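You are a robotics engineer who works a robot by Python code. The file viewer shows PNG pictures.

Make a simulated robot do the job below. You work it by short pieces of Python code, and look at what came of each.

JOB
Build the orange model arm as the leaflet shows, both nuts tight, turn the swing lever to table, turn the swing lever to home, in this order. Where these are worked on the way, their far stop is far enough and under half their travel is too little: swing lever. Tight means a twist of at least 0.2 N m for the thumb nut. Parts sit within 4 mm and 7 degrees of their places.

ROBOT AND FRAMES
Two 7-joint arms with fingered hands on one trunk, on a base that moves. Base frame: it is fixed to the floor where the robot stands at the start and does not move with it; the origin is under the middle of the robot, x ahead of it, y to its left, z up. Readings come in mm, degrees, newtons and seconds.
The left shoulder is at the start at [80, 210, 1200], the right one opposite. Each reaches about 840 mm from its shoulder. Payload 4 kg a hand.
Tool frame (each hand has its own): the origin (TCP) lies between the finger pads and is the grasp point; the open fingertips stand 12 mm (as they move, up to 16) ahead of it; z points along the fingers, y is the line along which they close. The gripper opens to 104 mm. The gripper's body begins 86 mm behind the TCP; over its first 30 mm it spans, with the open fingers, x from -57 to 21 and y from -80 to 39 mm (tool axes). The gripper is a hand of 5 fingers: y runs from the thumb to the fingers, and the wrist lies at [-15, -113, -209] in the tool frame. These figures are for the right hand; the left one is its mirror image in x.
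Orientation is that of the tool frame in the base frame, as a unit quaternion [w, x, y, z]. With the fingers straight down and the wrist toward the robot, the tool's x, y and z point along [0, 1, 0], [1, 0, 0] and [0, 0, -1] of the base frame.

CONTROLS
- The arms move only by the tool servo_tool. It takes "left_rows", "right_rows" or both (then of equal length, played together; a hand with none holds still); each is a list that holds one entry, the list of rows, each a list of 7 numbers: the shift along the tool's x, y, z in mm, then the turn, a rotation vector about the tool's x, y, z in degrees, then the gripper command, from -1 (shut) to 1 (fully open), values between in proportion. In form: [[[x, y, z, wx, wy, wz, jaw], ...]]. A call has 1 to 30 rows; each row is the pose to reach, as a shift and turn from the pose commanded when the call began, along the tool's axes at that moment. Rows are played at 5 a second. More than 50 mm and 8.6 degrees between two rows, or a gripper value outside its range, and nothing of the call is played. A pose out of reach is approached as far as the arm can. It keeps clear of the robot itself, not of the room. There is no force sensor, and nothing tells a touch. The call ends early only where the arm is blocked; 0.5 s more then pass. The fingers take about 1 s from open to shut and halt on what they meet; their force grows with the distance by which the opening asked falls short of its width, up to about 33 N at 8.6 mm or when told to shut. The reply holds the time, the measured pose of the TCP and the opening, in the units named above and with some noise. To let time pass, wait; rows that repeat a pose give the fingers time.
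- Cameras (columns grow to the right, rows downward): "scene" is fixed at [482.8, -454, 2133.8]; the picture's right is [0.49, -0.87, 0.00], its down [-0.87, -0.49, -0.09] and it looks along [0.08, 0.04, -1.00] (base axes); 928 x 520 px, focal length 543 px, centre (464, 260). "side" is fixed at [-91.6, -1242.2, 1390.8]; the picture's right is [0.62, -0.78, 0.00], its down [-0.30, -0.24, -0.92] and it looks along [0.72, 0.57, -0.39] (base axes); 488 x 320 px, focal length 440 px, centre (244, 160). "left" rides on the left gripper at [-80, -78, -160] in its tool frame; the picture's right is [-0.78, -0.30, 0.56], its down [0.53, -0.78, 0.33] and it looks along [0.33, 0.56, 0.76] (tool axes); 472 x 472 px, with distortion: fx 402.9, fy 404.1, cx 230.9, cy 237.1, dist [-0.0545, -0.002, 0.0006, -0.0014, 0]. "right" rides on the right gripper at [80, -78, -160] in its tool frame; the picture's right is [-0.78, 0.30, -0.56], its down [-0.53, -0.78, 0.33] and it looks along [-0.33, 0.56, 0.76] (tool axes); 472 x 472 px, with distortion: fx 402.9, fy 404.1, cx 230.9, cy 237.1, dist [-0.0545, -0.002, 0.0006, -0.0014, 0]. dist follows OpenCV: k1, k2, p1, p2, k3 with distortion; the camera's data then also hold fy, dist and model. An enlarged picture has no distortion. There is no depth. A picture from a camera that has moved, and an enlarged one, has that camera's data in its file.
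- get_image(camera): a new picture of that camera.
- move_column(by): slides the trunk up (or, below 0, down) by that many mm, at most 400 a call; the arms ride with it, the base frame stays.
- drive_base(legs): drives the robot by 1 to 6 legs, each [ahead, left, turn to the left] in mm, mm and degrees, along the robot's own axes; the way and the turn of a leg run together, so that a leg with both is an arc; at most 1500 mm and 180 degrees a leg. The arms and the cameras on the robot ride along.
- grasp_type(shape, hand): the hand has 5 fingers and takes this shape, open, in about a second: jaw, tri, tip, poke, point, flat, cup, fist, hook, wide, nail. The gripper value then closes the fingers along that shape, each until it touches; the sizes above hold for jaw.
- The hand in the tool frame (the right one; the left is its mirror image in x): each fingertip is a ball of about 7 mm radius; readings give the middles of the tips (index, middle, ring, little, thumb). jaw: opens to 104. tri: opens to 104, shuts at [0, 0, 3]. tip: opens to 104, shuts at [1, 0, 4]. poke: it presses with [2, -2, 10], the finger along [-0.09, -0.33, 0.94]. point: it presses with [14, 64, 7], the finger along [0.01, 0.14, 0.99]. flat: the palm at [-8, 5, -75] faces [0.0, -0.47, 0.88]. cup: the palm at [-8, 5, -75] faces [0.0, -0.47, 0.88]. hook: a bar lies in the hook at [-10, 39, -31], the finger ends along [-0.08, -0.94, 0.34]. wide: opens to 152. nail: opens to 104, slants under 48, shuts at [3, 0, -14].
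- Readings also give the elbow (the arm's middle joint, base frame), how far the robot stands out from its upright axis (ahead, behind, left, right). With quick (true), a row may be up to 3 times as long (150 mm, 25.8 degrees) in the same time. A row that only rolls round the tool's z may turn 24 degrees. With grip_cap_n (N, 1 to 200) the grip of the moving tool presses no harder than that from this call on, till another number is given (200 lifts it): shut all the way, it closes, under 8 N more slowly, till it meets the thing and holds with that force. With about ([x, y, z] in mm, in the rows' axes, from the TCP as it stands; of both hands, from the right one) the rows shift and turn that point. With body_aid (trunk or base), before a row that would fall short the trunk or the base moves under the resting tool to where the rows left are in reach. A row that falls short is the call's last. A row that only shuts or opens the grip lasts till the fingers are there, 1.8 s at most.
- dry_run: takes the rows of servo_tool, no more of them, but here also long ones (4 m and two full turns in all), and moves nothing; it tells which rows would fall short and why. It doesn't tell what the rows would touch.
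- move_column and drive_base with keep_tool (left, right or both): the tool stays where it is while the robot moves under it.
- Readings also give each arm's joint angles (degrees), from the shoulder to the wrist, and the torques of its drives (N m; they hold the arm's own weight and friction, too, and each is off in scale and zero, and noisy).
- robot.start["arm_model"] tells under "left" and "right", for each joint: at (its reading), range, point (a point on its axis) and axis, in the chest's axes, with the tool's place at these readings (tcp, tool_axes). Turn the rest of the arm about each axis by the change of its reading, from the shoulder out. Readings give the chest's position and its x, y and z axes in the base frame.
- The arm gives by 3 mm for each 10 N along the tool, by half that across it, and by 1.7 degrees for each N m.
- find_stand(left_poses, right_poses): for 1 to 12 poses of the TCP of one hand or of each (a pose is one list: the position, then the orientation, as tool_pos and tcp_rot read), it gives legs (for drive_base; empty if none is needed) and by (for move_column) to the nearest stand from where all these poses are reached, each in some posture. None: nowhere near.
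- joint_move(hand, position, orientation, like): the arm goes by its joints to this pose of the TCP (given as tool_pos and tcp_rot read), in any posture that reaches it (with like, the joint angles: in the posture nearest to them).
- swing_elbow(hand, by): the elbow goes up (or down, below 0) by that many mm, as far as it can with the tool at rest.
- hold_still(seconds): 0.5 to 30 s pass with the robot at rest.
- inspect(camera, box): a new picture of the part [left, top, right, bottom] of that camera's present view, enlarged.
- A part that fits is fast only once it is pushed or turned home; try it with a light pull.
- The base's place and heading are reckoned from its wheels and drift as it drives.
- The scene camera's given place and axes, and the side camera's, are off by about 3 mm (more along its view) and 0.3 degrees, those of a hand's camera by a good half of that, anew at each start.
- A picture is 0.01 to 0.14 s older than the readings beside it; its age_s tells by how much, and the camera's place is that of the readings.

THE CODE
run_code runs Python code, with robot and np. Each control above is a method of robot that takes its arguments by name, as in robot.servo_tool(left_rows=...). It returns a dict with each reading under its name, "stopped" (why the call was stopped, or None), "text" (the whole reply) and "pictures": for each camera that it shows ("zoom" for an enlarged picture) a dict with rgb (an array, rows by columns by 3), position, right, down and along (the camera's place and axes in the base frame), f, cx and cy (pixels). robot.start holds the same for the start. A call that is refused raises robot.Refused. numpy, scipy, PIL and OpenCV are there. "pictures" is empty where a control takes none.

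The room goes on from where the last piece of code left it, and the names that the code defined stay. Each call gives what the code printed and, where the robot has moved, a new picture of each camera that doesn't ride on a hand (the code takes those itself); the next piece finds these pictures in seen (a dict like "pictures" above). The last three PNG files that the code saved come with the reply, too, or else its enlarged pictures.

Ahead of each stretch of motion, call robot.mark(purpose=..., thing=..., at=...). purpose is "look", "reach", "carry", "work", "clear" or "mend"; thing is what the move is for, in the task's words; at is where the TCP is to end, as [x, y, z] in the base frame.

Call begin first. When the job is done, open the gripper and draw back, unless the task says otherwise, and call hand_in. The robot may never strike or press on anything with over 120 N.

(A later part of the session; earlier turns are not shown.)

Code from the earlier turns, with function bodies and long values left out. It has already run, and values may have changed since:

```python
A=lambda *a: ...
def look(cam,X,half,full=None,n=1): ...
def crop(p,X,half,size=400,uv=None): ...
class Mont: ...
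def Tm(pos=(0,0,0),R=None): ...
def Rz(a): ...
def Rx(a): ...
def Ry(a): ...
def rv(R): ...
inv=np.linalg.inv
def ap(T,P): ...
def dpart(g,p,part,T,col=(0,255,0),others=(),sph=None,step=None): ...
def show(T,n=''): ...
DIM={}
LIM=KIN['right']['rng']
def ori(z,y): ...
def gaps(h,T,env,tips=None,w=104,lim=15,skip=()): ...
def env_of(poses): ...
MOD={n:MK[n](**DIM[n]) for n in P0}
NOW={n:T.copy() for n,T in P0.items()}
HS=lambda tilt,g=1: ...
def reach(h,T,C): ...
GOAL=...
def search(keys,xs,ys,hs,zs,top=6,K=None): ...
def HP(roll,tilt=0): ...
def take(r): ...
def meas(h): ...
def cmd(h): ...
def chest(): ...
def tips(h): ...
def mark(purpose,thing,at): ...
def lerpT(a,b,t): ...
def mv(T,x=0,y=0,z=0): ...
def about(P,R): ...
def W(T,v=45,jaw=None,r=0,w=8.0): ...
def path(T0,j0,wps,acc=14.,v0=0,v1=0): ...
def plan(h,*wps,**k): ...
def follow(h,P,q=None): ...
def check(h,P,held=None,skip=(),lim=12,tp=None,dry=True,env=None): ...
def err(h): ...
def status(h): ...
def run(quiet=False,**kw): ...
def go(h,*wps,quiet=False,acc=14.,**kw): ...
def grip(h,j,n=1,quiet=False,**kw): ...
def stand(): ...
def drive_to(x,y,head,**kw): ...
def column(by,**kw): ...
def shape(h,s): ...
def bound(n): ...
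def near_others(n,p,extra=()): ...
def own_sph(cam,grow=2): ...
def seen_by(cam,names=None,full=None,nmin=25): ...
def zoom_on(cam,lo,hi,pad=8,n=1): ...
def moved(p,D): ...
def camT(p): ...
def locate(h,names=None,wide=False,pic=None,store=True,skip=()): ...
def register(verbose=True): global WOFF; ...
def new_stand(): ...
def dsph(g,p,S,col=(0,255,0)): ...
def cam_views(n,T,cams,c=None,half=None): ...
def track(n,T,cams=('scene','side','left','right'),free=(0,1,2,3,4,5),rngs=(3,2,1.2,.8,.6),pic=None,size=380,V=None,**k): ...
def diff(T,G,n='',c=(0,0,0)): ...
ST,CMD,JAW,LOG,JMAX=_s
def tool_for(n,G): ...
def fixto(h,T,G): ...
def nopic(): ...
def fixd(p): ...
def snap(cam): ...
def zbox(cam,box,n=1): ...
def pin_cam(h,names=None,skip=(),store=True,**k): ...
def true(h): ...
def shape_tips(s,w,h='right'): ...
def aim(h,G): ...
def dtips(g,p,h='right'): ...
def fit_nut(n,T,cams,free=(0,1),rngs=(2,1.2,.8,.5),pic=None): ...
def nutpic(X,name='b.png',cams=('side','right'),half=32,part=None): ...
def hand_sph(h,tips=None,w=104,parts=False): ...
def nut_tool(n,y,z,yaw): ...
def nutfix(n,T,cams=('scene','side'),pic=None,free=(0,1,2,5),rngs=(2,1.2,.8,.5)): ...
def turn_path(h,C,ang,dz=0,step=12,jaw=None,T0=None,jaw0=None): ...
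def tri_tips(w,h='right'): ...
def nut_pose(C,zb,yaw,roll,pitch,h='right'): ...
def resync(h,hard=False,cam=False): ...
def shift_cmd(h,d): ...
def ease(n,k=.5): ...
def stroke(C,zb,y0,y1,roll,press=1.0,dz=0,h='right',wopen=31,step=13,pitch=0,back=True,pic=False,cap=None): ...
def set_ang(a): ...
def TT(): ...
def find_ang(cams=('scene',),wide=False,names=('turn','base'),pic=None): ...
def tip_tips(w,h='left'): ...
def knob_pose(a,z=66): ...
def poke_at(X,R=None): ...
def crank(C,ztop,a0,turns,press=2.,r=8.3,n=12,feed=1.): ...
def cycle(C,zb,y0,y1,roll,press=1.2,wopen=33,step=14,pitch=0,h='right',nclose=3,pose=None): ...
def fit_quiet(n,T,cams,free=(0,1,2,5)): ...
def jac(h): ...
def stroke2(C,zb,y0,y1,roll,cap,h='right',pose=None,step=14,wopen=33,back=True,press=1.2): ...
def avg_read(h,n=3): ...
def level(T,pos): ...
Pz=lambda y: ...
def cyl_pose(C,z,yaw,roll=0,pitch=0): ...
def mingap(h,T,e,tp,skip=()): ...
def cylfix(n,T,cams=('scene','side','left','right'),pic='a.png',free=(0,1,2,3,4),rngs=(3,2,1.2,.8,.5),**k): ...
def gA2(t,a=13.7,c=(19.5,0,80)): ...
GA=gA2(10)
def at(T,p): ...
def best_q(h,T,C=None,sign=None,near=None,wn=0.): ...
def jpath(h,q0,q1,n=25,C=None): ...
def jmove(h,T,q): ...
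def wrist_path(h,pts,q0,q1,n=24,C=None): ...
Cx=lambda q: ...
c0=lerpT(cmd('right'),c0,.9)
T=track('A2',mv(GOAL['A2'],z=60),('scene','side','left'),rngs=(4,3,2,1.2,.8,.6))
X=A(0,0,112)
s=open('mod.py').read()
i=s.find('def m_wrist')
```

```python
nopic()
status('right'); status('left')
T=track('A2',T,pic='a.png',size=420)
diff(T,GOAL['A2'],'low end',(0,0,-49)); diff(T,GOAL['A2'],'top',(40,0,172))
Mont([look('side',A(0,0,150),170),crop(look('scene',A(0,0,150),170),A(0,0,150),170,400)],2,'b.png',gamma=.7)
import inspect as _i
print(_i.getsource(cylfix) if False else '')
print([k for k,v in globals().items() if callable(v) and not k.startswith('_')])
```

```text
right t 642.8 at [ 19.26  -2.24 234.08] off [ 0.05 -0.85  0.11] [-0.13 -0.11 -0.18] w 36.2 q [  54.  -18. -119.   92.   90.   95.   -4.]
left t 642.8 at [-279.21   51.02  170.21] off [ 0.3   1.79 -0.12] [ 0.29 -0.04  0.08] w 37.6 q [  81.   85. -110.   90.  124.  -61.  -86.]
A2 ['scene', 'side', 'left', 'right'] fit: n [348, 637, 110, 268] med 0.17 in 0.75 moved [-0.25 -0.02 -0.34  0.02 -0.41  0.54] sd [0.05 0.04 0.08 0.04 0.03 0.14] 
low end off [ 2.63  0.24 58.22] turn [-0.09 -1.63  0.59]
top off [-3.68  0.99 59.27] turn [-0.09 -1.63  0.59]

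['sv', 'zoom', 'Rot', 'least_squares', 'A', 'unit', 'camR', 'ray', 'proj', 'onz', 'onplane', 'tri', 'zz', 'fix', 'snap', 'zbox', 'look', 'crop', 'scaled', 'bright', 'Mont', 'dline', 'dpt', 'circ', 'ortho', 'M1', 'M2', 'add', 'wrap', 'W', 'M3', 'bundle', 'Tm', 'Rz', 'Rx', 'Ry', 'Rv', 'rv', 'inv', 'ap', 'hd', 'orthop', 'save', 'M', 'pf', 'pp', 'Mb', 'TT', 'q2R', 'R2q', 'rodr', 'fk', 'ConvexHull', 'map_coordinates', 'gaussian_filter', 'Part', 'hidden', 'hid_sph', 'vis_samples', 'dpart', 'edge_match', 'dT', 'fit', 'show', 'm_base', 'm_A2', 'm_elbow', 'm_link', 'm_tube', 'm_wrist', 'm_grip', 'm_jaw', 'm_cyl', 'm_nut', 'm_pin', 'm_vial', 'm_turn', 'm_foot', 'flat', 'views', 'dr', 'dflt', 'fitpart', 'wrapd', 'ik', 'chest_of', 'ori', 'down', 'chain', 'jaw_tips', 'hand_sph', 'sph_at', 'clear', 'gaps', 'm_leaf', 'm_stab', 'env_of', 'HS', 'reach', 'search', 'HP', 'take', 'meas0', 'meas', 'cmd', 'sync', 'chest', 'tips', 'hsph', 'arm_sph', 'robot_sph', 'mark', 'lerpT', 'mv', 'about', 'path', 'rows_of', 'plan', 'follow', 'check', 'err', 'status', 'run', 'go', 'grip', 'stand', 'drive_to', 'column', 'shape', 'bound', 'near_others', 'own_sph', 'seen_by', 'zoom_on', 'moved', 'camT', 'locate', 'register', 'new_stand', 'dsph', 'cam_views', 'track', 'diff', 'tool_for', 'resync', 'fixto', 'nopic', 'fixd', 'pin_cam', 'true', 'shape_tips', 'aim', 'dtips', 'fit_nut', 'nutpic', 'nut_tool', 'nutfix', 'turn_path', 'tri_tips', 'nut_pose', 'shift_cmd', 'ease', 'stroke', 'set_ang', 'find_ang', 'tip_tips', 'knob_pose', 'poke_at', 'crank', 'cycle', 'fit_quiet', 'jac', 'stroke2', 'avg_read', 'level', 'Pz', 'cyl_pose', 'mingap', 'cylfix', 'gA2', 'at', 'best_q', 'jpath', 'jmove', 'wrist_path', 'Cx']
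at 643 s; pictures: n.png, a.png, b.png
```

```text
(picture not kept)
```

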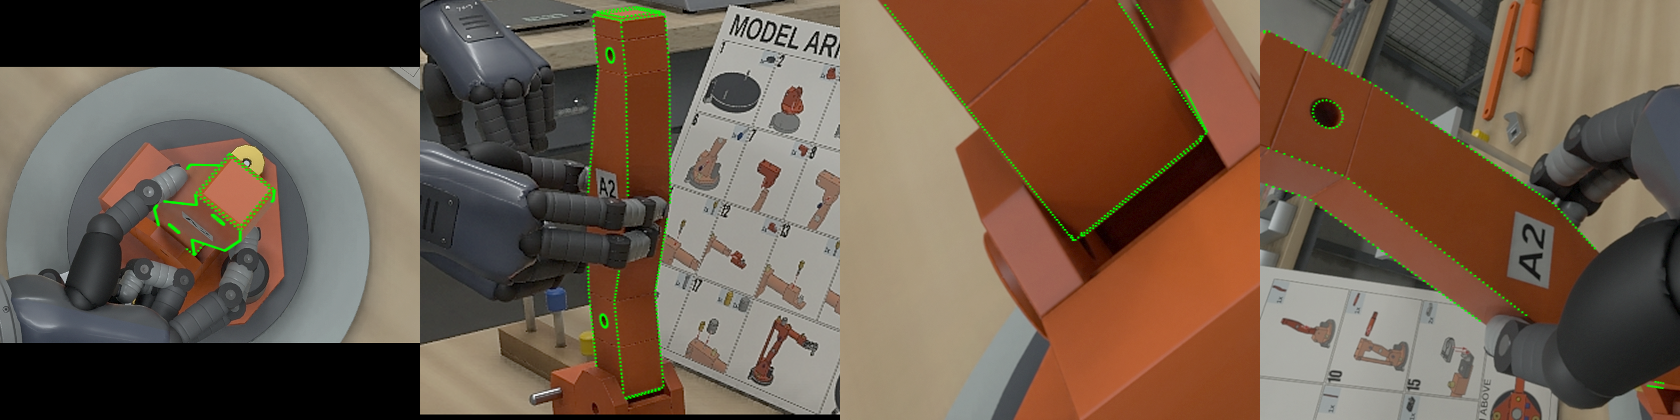

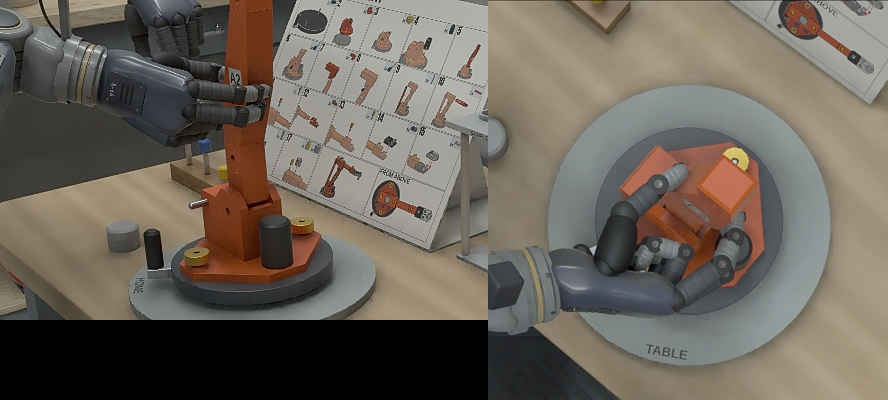

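```python
h='right'
c=cmd(h); p=c[:3,3]
G1=mv(about(p,Ry(1.1)@Rz(-.4))@c,0.4,-0.2,-2)
G2=mv(G1,z=-16)
mark('work','lower arm A2',mv(G1,z=-56))
go(h,W(G1,v=3,w=.8,r=1),W(G2,v=5))
T0=T.copy()
T=track('A2',G2@inv(c)@T,pic='a.png',size=420)
diff(T,GOAL['A2'],'low end',(0,0,-49)); diff(T,GOAL['A2'],'top',(40,0,172))
print(ST['right_joint torques'] if 'right_joint torques' in ST else [k for k in ST])
```

```text
right t 644.4 at [ 18.43  -4.42 216.38] off [-1.19 -2.83  0.41] [-0.08 -0.13  0.18] w 36.2 q [  53.  -17. -117.   90.   92.   95.   -0.]
A2 ['scene', 'side', 'left', 'right'] fit: n [324, 567, 65, 264] med 0.19 in 0.75 moved [-0.39 -1.26 -0.1   0.47  0.14  0.22] sd [0.08 0.05 0.09 0.05 0.05 0.17] 
low end off [-0.12 -0.18 40.53] turn [ 0.37 -0.39  0.41]
top off [-1.62 -1.32 40.79] turn [ 0.37 -0.39  0.41]
[-1.06, -4.23, -0.81, 5.87, -1.92, -0.21, 0.08]
at 645 s; pictures: scene, side, a.png
```

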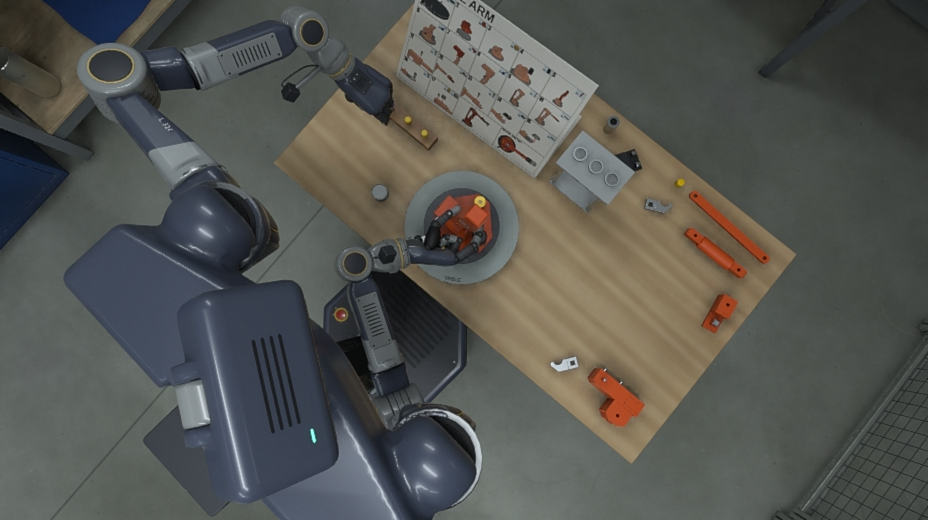

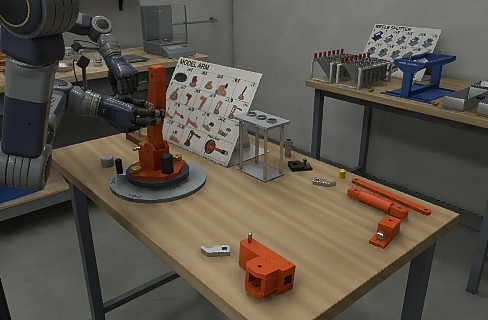

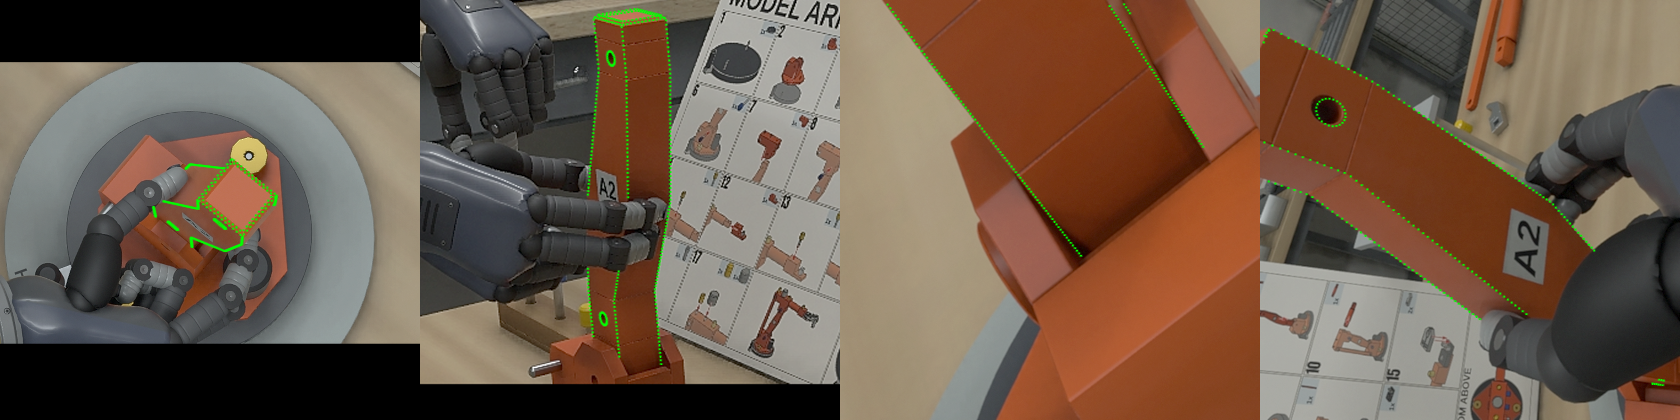

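```python
c=cmd(h); G2=mv(c,0.6,0.8,-40.5)
go(h,W(G2,v=7),acc=4)
T=track('A2',mv(T,0.5,.5,-40),pic='a.png',size=420)
diff(T,GOAL['A2'],'low end',(0,0,-49)); diff(T,GOAL['A2'],'top',(40,0,172))
print(ST['right_joint torques'])
```

```text
right t 646.6 at [ 20.9   -1.82 176.08] off [ 0.68 -1.03  0.61] [-0.21 -0.12  0.36] w 36.0 q [  52.  -15. -116.   84.   94.   94.    7.]
A2 ['scene', 'side', 'left', 'right'] fit: n [208, 462, 74, 246] med 0.15 in 0.72 moved [ 0.32  1.66  0.64 -0.91  0.86 -0.05] sd [0.08 0.06 0.11 0.06 0.06 0.15] 
low end off [-1.12  0.07  1.47] turn [-0.53  0.47  0.36]
top off [0.69 2.38 1.13] turn [-0.53  0.47  0.36]
[-0.81, -3.72, 0.19, 5.48, -1.42, -0.08, 0.01]
at 647 s; pictures: scene, side, a.png
```

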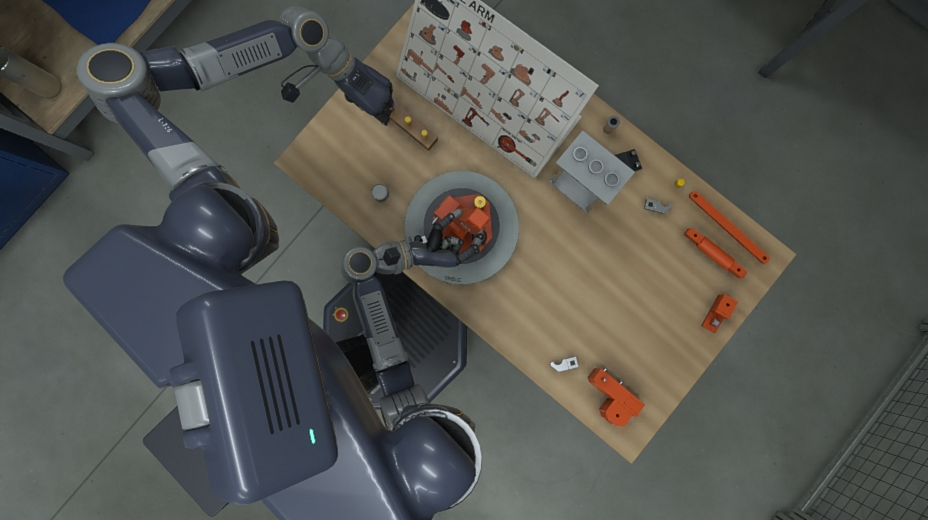

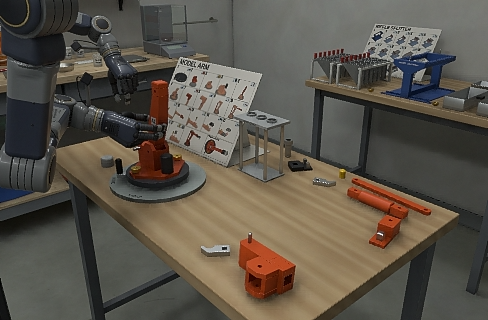

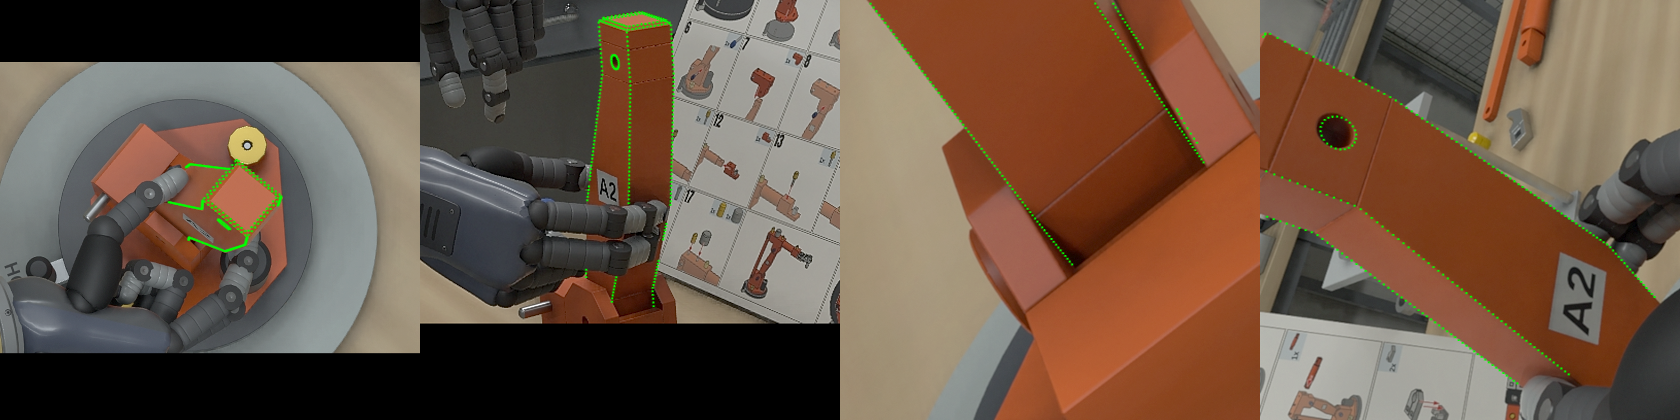

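```python
c=cmd(h); G3=mv(c,-0.4,-0.8,-6)
go(h,W(G3,v=2),acc=2)
T=track('A2',mv(T,0,0,-1),pic='a.png',size=420)
diff(T,GOAL['A2'],'low end',(0,0,-49)); diff(T,GOAL['A2'],'top',(40,0,172))
print(ST['right_joint torques'])
Mont([crop(look('side',A(0,-25,96),40),A(0,-25,96),40,500)],1,'b.png',gamma=.6)
```

```text
right t 647.9 at [ 19.09  -3.06 174.88] off [-0.73 -1.47  5.41] [ 0.19 -0.27  0.16] w 36.0 q [  52.  -15. -116.   83.   94.   94.    8.]
A2 ['scene', 'side', 'left', 'right'] fit: n [323, 468, 64, 247] med 0.17 in 0.79 moved [ 0.51 -1.16 -0.06  0.35 -0.11 -0.42] sd [0.09 0.07 0.12 0.07 0.06 0.17] 
low end off [-0.37 -0.18  0.36] turn [-0.18  0.36 -0.06]
top off [1.01 0.46 0.11] turn [-0.18  0.36 -0.06]
[-1.42, -4.49, 0.29, 2.53, 0.57, -0.26, -0.17]
at 648 s; pictures: scene, side, a.png, b.png
```

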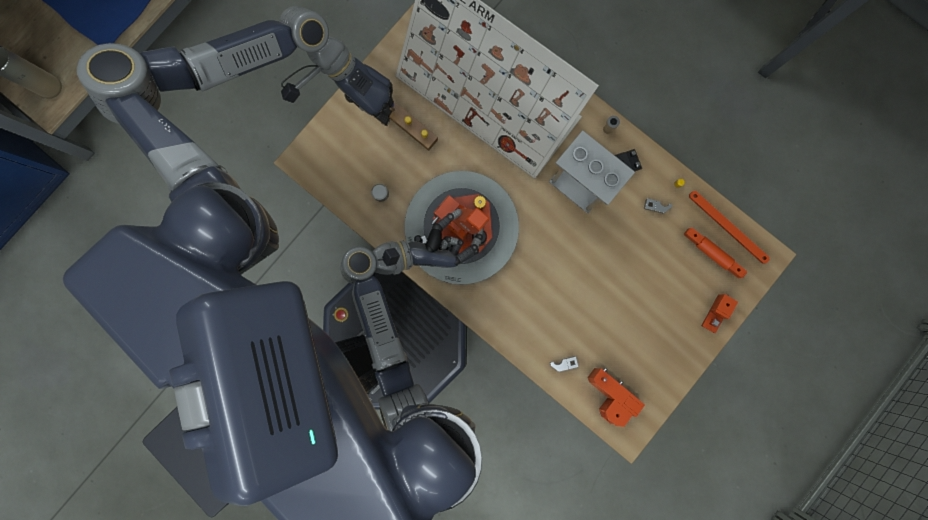

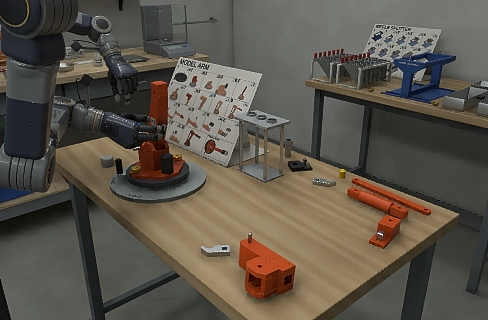

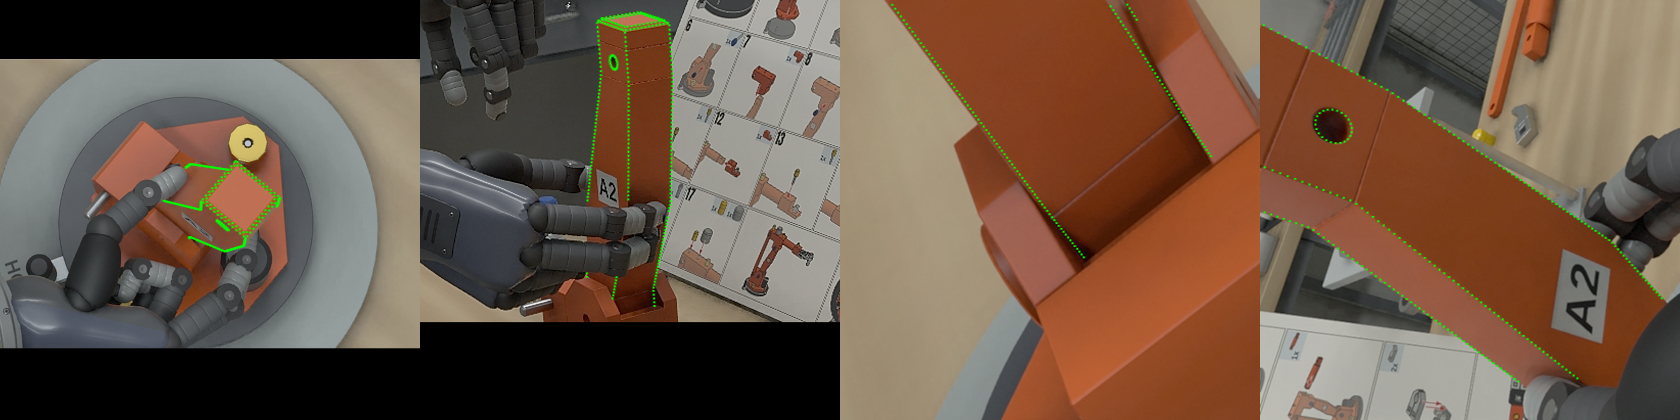

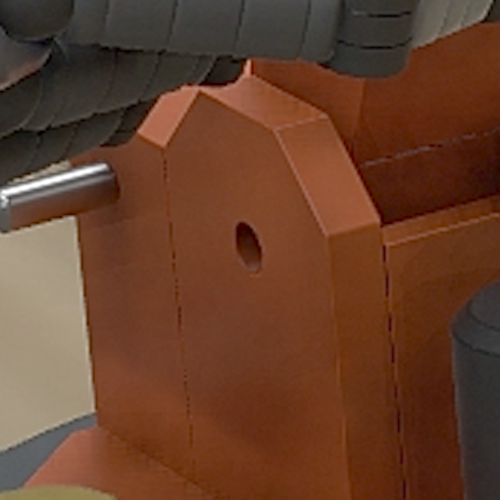

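```python
c=cmd(h); G4=mv(c,0,0,5.0+3.2)
go(h,W(G4,v=3),acc=2)
T2=track('A2',T,pic='a.png',size=420)
diff(T2,GOAL['A2'],'low end',(0,0,-49)); diff(T2,GOAL['A2'],'top',(40,0,172))
print(ST['right_joint torques'])
```

```text
right t 649.3 at [ 19.21  -2.02 178.48] off [-0.61 -0.43  0.81] [-0.25  0.02  0.19] w 35.8 q [  52.  -15. -116.   84.   94.   94.    7.]
A2 ['scene', 'side', 'left', 'right'] fit: n [276, 465, 65, 242] med 0.21 in 0.71 moved [-1.34 -0.06  2.26  0.24 -0.62  0.23] sd [0.08 0.06 0.11 0.07 0.07 0.18] 
low end off [-0.4   0.19  2.4 ] turn [ 0.06 -0.26  0.17]
top off [-1.4   0.08  2.58] turn [ 0.06 -0.26  0.17]
[-0.53, -4.1, -0.15, 5.93, -2.19, 0.12, 0.04]
at 649 s; pictures: scene, side, a.png
```

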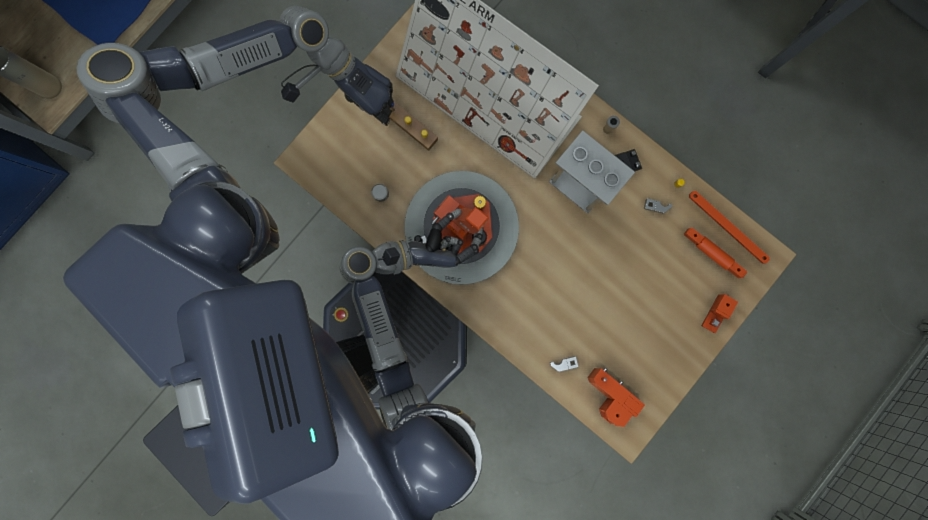

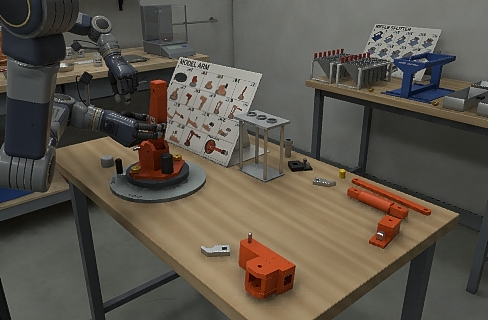

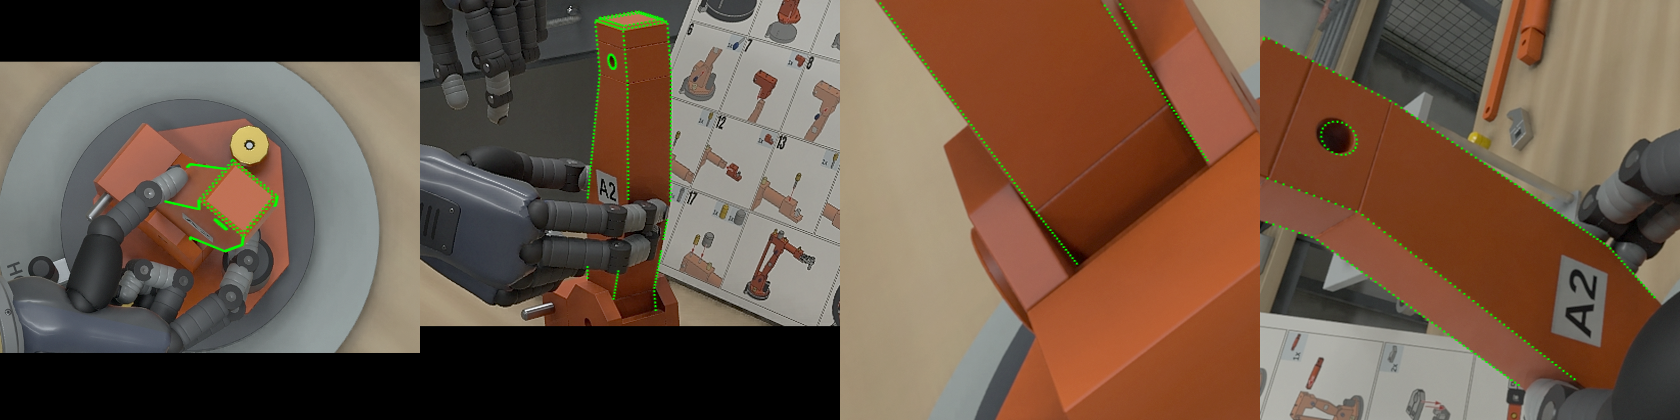

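```python
c=cmd(h); zs=c[2,3]-2.6   # commanded height at which it just sits
G5=mv(c,0.4,0,12); G6=mv(c,0.4,0,-2.6-10)
P=plan(h,W(G5,v=8),acc=6); P+=path(G5,JAW[h],[W(mv(c,.4,0,-1),v=8,r=1),W(G6,v=3)],acc=6)
run(right=P)
T=track('A2',T,pic='a.png',size=420)
diff(T,GOAL['A2'],'low end',(0,0,-49)); diff(T,GOAL['A2'],'top',(40,0,172))
print(ST['right_joint torques'])
```

```text
right t 651.9 at [ 20.49  -4.13 170.67] off [ 0.28 -2.53  5.61] [ 0.53 -0.14  0.35] w 36.2 q [  52.  -15. -116.   82.   94.   94.    9.]
A2 ['scene', 'side', 'left', 'right'] fit: n [321, 457, 66, 242] med 0.16 in 0.74 moved [ 0.68 -0.43 -0.16  0.24  0.14  0.05] sd [0.08 0.05 0.11 0.05 0.06 0.14] 
low end off [ 0.01 -0.12  0.25] turn [ 0.06  0.5  -0.01]
top off [ 1.92 -0.37 -0.1 ] turn [ 0.06  0.5  -0.01]
[-1.02, -3.61, 1.02, 1.56, 1.79, 0.03, -0.32]
at 652 s; pictures: scene, side, a.png
```

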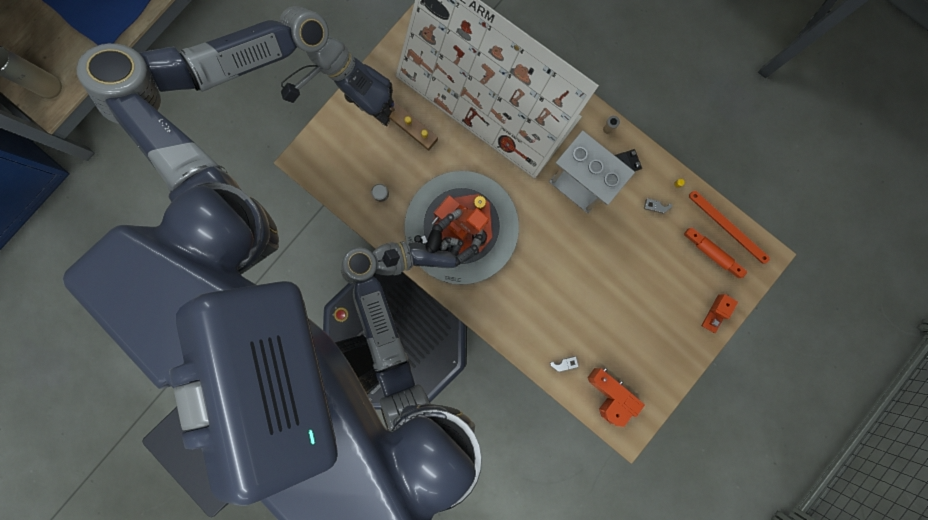

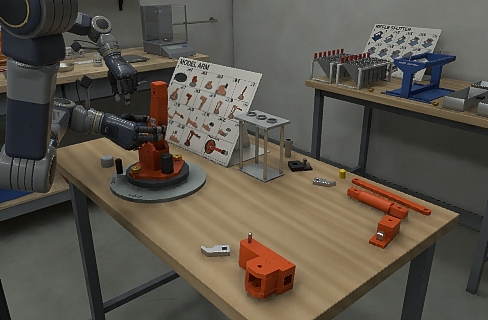

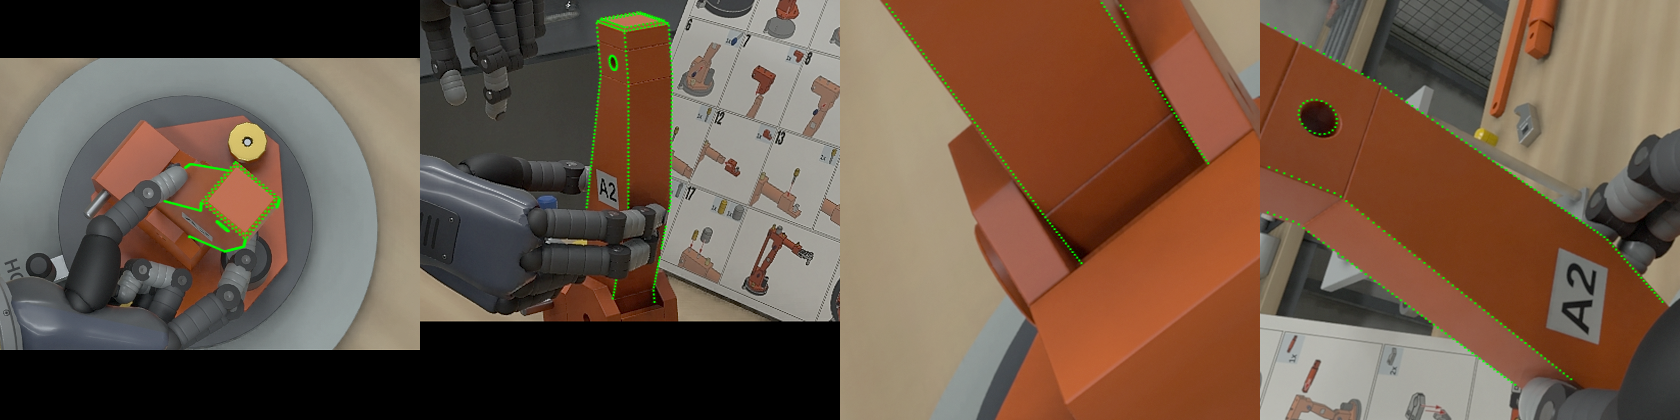

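```python
c=cmd(h); G4=mv(c,0,0,10.5)
go(h,W(G4,v=3),acc=2)
T2=track('A2',T,pic='a.png',size=420)
diff(T2,GOAL['A2'],'low end',(0,0,-49)); diff(T2,GOAL['A2'],'top',(40,0,172))
print(ST['right_joint torques'])
```

```text
right t 653.5 at [ 18.81  -2.09 177.08] off [-1.4  -0.5   1.51] [-0.17  0.21  0.32] w 35.6 q [  52.  -15. -116.   84.   94.   94.    7.]
A2 ['scene', 'side', 'left', 'right'] fit: n [334, 451, 68, 241] med 0.16 in 0.81 moved [-1.23  0.79  2.5  -0.37 -0.72  0.26] sd [0.11 0.06 0.13 0.07 0.06 0.15] 
low end off [ 0.3  -0.21  2.5 ] turn [-0.31 -0.22  0.25]
top off [-0.54  1.15  2.65] turn [-0.31 -0.22  0.25]
[-0.56, -2.67, 0.25, 6.14, -2.32, 0.33, -0.01]
at 654 s; pictures: scene, side, a.png
```

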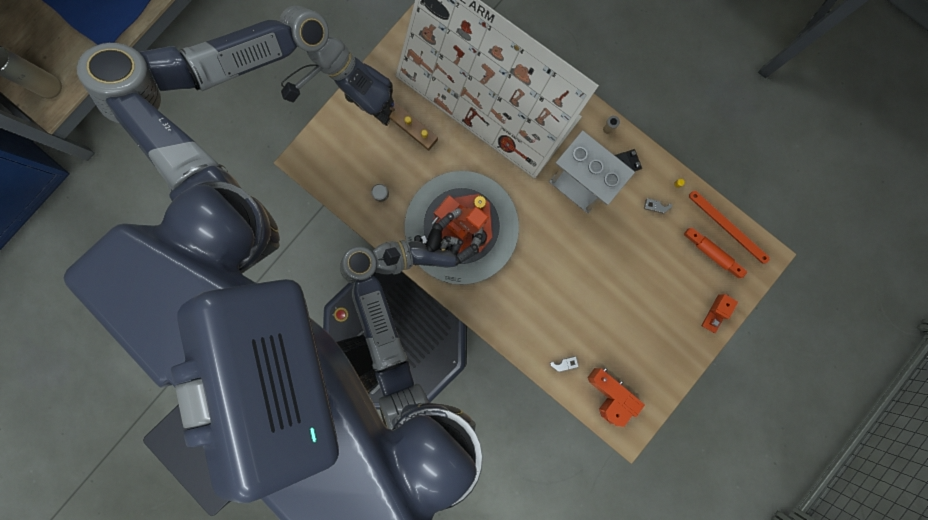

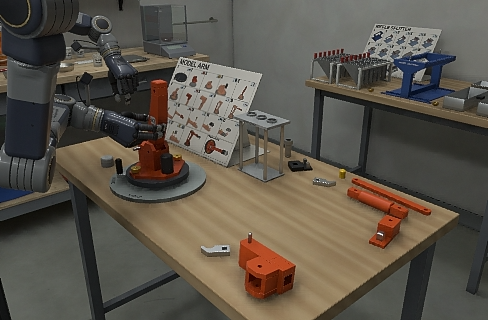

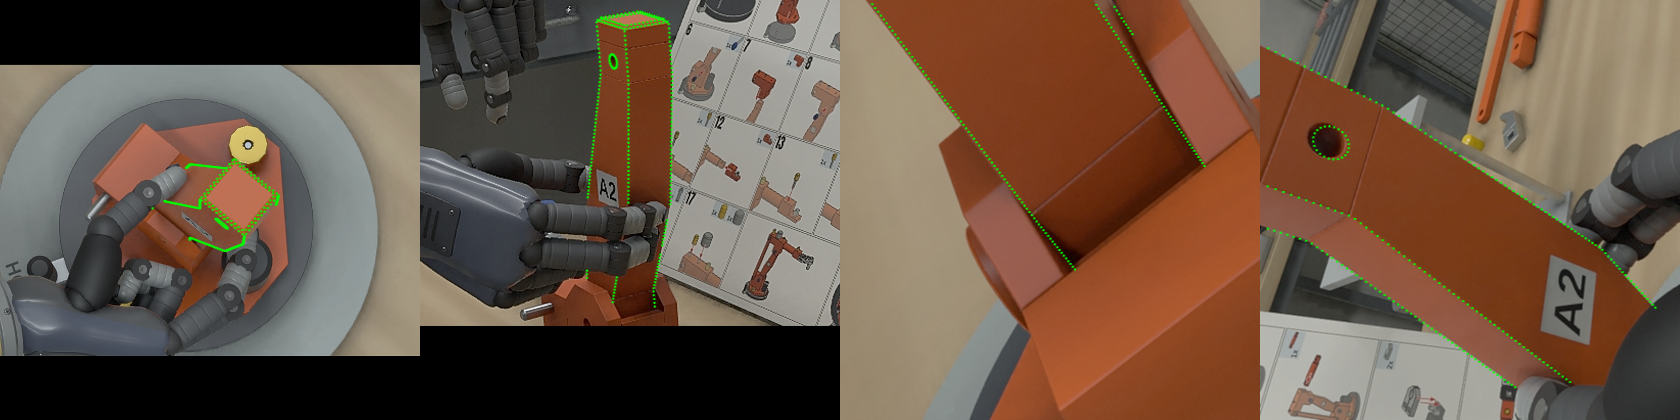

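```python
print(LIM); print(stand()[:3,3],chest()[:3,3])
show(NOW['elbow'],'elbow'); print(NOW['elbow'][:3,:3])
for n in ['blue1','blue2','yel1','yel2']: show(NOW[n],n)
print(HS(),HS(20),HP(0),HP(30),sep='\n')
print(tri_tips(52,'right')); print(tips('right')); print(tip_tips(38,'left')); print(tips('left')); print(tri_tips(15,'left')); print(tip_tips(15,'left'))
print(inv(cmd('right'))@T2)
import dis
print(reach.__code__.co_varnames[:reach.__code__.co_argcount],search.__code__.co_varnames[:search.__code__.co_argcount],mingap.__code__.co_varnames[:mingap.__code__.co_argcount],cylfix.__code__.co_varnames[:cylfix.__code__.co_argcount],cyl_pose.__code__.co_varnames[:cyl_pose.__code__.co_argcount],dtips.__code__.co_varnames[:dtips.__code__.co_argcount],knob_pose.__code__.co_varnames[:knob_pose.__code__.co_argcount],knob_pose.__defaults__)
Mont([look('side',A(-70,194,0)+A(150,40,170),230)],1,'a.png',gamma=.7)
```

```text
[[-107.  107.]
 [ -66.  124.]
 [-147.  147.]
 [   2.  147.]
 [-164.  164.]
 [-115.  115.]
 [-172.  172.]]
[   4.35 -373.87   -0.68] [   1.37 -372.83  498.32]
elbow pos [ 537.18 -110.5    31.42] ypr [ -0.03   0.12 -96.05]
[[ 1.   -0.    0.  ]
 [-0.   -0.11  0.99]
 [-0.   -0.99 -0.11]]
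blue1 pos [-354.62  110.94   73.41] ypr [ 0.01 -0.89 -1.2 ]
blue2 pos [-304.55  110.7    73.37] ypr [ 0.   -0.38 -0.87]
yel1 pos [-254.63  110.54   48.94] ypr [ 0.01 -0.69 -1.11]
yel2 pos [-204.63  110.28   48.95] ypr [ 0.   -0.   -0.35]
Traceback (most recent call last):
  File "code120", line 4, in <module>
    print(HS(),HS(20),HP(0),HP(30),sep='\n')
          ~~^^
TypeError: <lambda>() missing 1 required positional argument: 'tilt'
at 654 s; pictures: none, as the robot has not moved
```

```python
print(HS(0),HS(20),HP(0),HP(30),sep='\n')
print(tri_tips(52,'right')); print(tips('right')); print(tip_tips(38,'left')); print(tips('left')); print(tri_tips(15,'left')); print(tip_tips(15,'left'))
print(inv(cmd('right'))@T2)
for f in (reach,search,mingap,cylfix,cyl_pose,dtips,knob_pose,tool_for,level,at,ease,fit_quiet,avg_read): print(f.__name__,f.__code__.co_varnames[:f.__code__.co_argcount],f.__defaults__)
Mont([look('side',A(-70,194,0)+A(50,40,170),210)],1,'a.png',gamma=.7)
```

```text
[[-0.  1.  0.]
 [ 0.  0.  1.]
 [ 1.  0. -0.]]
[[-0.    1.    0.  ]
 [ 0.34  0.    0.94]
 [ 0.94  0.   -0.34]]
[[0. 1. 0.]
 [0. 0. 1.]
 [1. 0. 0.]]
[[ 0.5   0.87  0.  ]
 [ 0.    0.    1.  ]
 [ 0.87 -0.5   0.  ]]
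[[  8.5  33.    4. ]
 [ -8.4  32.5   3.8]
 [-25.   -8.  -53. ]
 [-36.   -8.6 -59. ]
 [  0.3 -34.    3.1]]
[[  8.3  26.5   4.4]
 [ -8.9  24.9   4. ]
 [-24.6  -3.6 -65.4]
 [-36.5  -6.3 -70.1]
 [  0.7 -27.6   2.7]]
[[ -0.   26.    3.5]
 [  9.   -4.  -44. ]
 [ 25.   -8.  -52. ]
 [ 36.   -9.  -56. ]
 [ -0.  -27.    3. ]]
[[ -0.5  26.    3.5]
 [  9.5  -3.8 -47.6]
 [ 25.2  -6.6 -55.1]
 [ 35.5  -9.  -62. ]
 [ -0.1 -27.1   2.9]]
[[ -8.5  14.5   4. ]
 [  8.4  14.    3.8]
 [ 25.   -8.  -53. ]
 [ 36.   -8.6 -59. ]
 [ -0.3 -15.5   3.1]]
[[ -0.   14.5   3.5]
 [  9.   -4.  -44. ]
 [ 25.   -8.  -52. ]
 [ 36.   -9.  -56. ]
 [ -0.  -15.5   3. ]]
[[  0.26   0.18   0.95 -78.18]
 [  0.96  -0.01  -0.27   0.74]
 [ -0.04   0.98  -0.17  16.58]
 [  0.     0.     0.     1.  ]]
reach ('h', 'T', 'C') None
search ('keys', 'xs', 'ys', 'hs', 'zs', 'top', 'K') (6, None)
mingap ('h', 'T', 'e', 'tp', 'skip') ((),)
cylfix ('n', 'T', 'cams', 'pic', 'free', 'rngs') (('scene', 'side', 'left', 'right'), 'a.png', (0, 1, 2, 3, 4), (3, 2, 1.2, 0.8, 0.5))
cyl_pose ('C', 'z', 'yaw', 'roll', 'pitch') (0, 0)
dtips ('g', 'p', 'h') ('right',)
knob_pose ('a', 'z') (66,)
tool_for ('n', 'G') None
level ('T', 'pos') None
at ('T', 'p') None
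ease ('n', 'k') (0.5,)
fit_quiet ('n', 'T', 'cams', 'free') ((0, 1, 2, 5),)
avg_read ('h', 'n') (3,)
at 654 s; pictures: a.png
```

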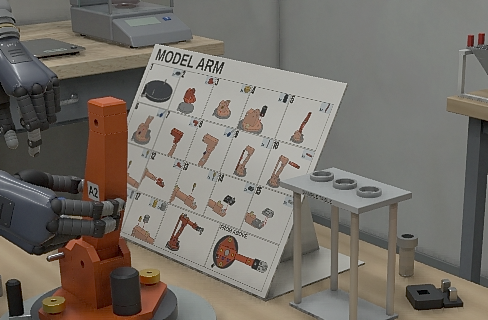

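```python
def opts(h,T,C=None,lab=''):
    o=[]
    for s in(1,-1):
        try: q,m=best_q(h,T,C,s); o.append('%s m%.0f'%(q.round(),m))
        except TypeError: o.append('far')
    print(lab,*o,sep=' | ')
GE=Tm((0,-8,6),ori((0,1,0),(1,0,0)))
for tl in(0,15,30,-15,-30):
  for yw in (0,-15,15):
    g=GE@Tm(R=Ry(-tl)@Rx(yw))
    print('tilt',tl,'yaw',yw,(GOAL['elbow']@g)[:3,2],'gaps',gaps('right',NOW['elbow']@g,env_of({'elbow':NOW['elbow']}),tri_tips(72,'right')))
    opts('right',NOW['elbow']@g,lab='  pick'); opts('right',GOAL['elbow']@g,lab='  put ')
```

```text
tilt 0 yaw 0 [0. 1. 0.] gaps {'elbow': (2.1, 'tip')}
  pick | [ -27.   16.   79.   91.  139.   66. -145.] m25 | [ 37.   5.   0.  91. -31. -74.  48.] m41
  put  | [ 38. -25. -92.  92.  65.  85.  -2.] m30 | [ -57.    7.  -21.   92.  -90. -110.  172.] m0
tilt 0 yaw -15 [0.26 0.97 0.  ] gaps {'elbow': (1.1, 'f0')}
  pick | [ -71.    9.  110.   91.  126.   58. -123.] m36 | [ 30.  -2.  -0.  91. -48. -65.  63.] m50
  put  | [-74.  17.  -0.  79.  86. 120.  -7.] m-5 | [ -74.   17.   -0.   79.  -94. -120.  173.] m-5
tilt 0 yaw 15 [-0.26  0.97  0.  ] gaps {'elbow': (-0.2, 'f2')}
  pick | [  85.   77. -125.   85. -127.   64.  -76.] m22 | [  2.  21.  56.  85. -32. -80.  25.] m35
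  put  | [ -5. -15. -61. 103.  78.  79.  -5.] m36 | [  24.  -40.  -64.  103. -130.  -54. -172.] m-0
tilt 15 yaw 0 [ 0.    0.97 -0.26] gaps {'elbow': (-2.1, 'th')}
  pick | [   1.   15.   39.   81.  131.   79. -139.] m33 | [  1.  15.  39.  81. -49. -79.  41.] m36
  put  | [  46.  -22. -108.   99.   80.   93.  -24.] m22 | [  52.  -17. -117.   99.  -96.  -97.  155.] m17
tilt 15 yaw -15 [ 0.26  0.93 -0.25] gaps {'elbow': (-3.2, 'th')}
  pick | [  25.    5.    0.   83.  126.   76. -123.] m38 | [ 25.   5.   0.  83. -54. -76.  57.] m39
  put  | [-47.  23. -36.  85. 104. 132. -22.] m-17 | [ -47.   23.  -36.   85.  -76. -132.  158.] m-17
tilt 15 yaw 15 [-0.26  0.93 -0.25] gaps {'table': (14.6, 'tip'), 'elbow': (0.4, 'th')}
  pick | [  76.   70. -117.   74. -126.   82.  -87.] m30 | [ -2.  34.  65.  74. -58. -79.  25.] m36
  put  | [ 15. -20. -77. 112.  89.  78. -26.] m35 | [ 13. -17. -78. 112. -90. -80. 154.] m18
tilt 30 yaw 0 [ 0.    0.87 -0.5 ] gaps {'elbow': (-5.6, 'th')}
  pick | [  -2.   25.   44.   67.  113.   83. -141.] m31 | [ -7.  27.  53.  67. -71. -80.  38.] m35
  put  | [-90.  16.  20. 103. 100. 112. -42.] m3 | [ -90.   16.   20.  103.  -80. -112.  138.] m3
tilt 30 yaw -15 [ 0.26  0.84 -0.48] gaps {'elbow': (-8.2, 'th')}
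  pick | [  -2.   13.   30.   72.  113.   80. -131.] m35 | [ -2.  13.  30.  72. -67. -80.  49.] m35
  put  | [ 108.  -24.  180.   88.  -83. -125.  141.] m-33 | [ 108.  -24.  180.   88.  -83. -125.  141.] m-33
tilt 30 yaw 15 [-0.26  0.84 -0.48] gaps {'table': (14.5, 'tip'), 'elbow': (-5.3, 'th')}
  pick | [   2.   68.  116.   58.   47.   55. -141.] m31 | [  0.  43.  69.  58. -82. -80.  31.] m35
  put  | [ 38. -24. -97. 117.  98.  83. -47.] m30 | [ 38. -24. -97. 117. -82. -83. 133.] m30
tilt -15 yaw 0 [0.   0.97 0.26] gaps {'elbow': (-1.1, 'f2')}
  pick | [ -50.   11.  106.   97.  158.   57. -146.] m6 | [ 45.  -2.  -0.  97. -18. -61.  46.] m50
  put  | [ 41. -23. -92.  82.  54.  87.  17.] m28 | [  41.  -23.  -92.   82. -126.  -87. -163.] m9
tilt -15 yaw -15 [0.26 0.93 0.25] gaps {'elbow': (-0.5, 'f2')}
  pick | [  63.  -10.  -22.   96.  137.   47. -115.] m27 | [ 37.  -9.  -0.  96. -42. -50.  69.] m51
  put  | [-73.  17.  -0.  71.  81. 120.   9.] m-5 | [ -73.   17.   -0.   71.  -99. -120. -171.] m-5
tilt -15 yaw 15 [-0.26  0.93  0.25] gaps {'elbow': (-1.3, 'tip')}
  pick | [  3.  69. 122.  91. 138.  46. 146.] m25 | [-64. -30.  90.  91.  16. -73.  62.] m36
  put  | [  0. -15. -59.  92.  61.  79.  15.] m36 | [  23.  -33.  -62.   92. -142.  -64. -152.] m20
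tilt -30 yaw 0 [0.   0.87 0.5 ] gaps {'elbow': (1.3, 'tip')}
  pick | [  -0.   65.  135.   98. -177.   49.  116.] m-13 | [ 55.  -8.  -0.  98.  -1. -47.  38.] m49
  put  | [  55.  -19. -105.   70.   49.   96.   32.] m19 | [  55.  -19. -105.   70. -131.  -96. -148.] m19
tilt -30 yaw -15 [0.26 0.84 0.48] gaps {'elbow': (2.7, 'tip')}
  pick | [ -7. -20.  35.  96. 143.  42. -87.] m21 | [ 44. -15.  -0.  96. -35. -33.  72.] m51
  put  | [-56.  20. -20.  60.  82. 126.  25.] m-11 | [ -56.   20.  -20.   60.  -98. -126. -155.] m-11
tilt -30 yaw 15 [-0.26  0.84  0.48] gaps {'table': (14.8, 'tip'), 'elbow': (-1.3, 'tip')}
  pick | [ -54.  -49.   67.   93. -149.   46. -101.] m15 | [-45. -31.  78.  93.  26. -55.  57.] m35
  put  | [ 26. -20. -69.  79.  36.  79.  39.] m36 | [  19.  -15.  -69.   79. -136.  -83. -145.] m27
at 654 s; pictures: none, as the robot has not moved
```

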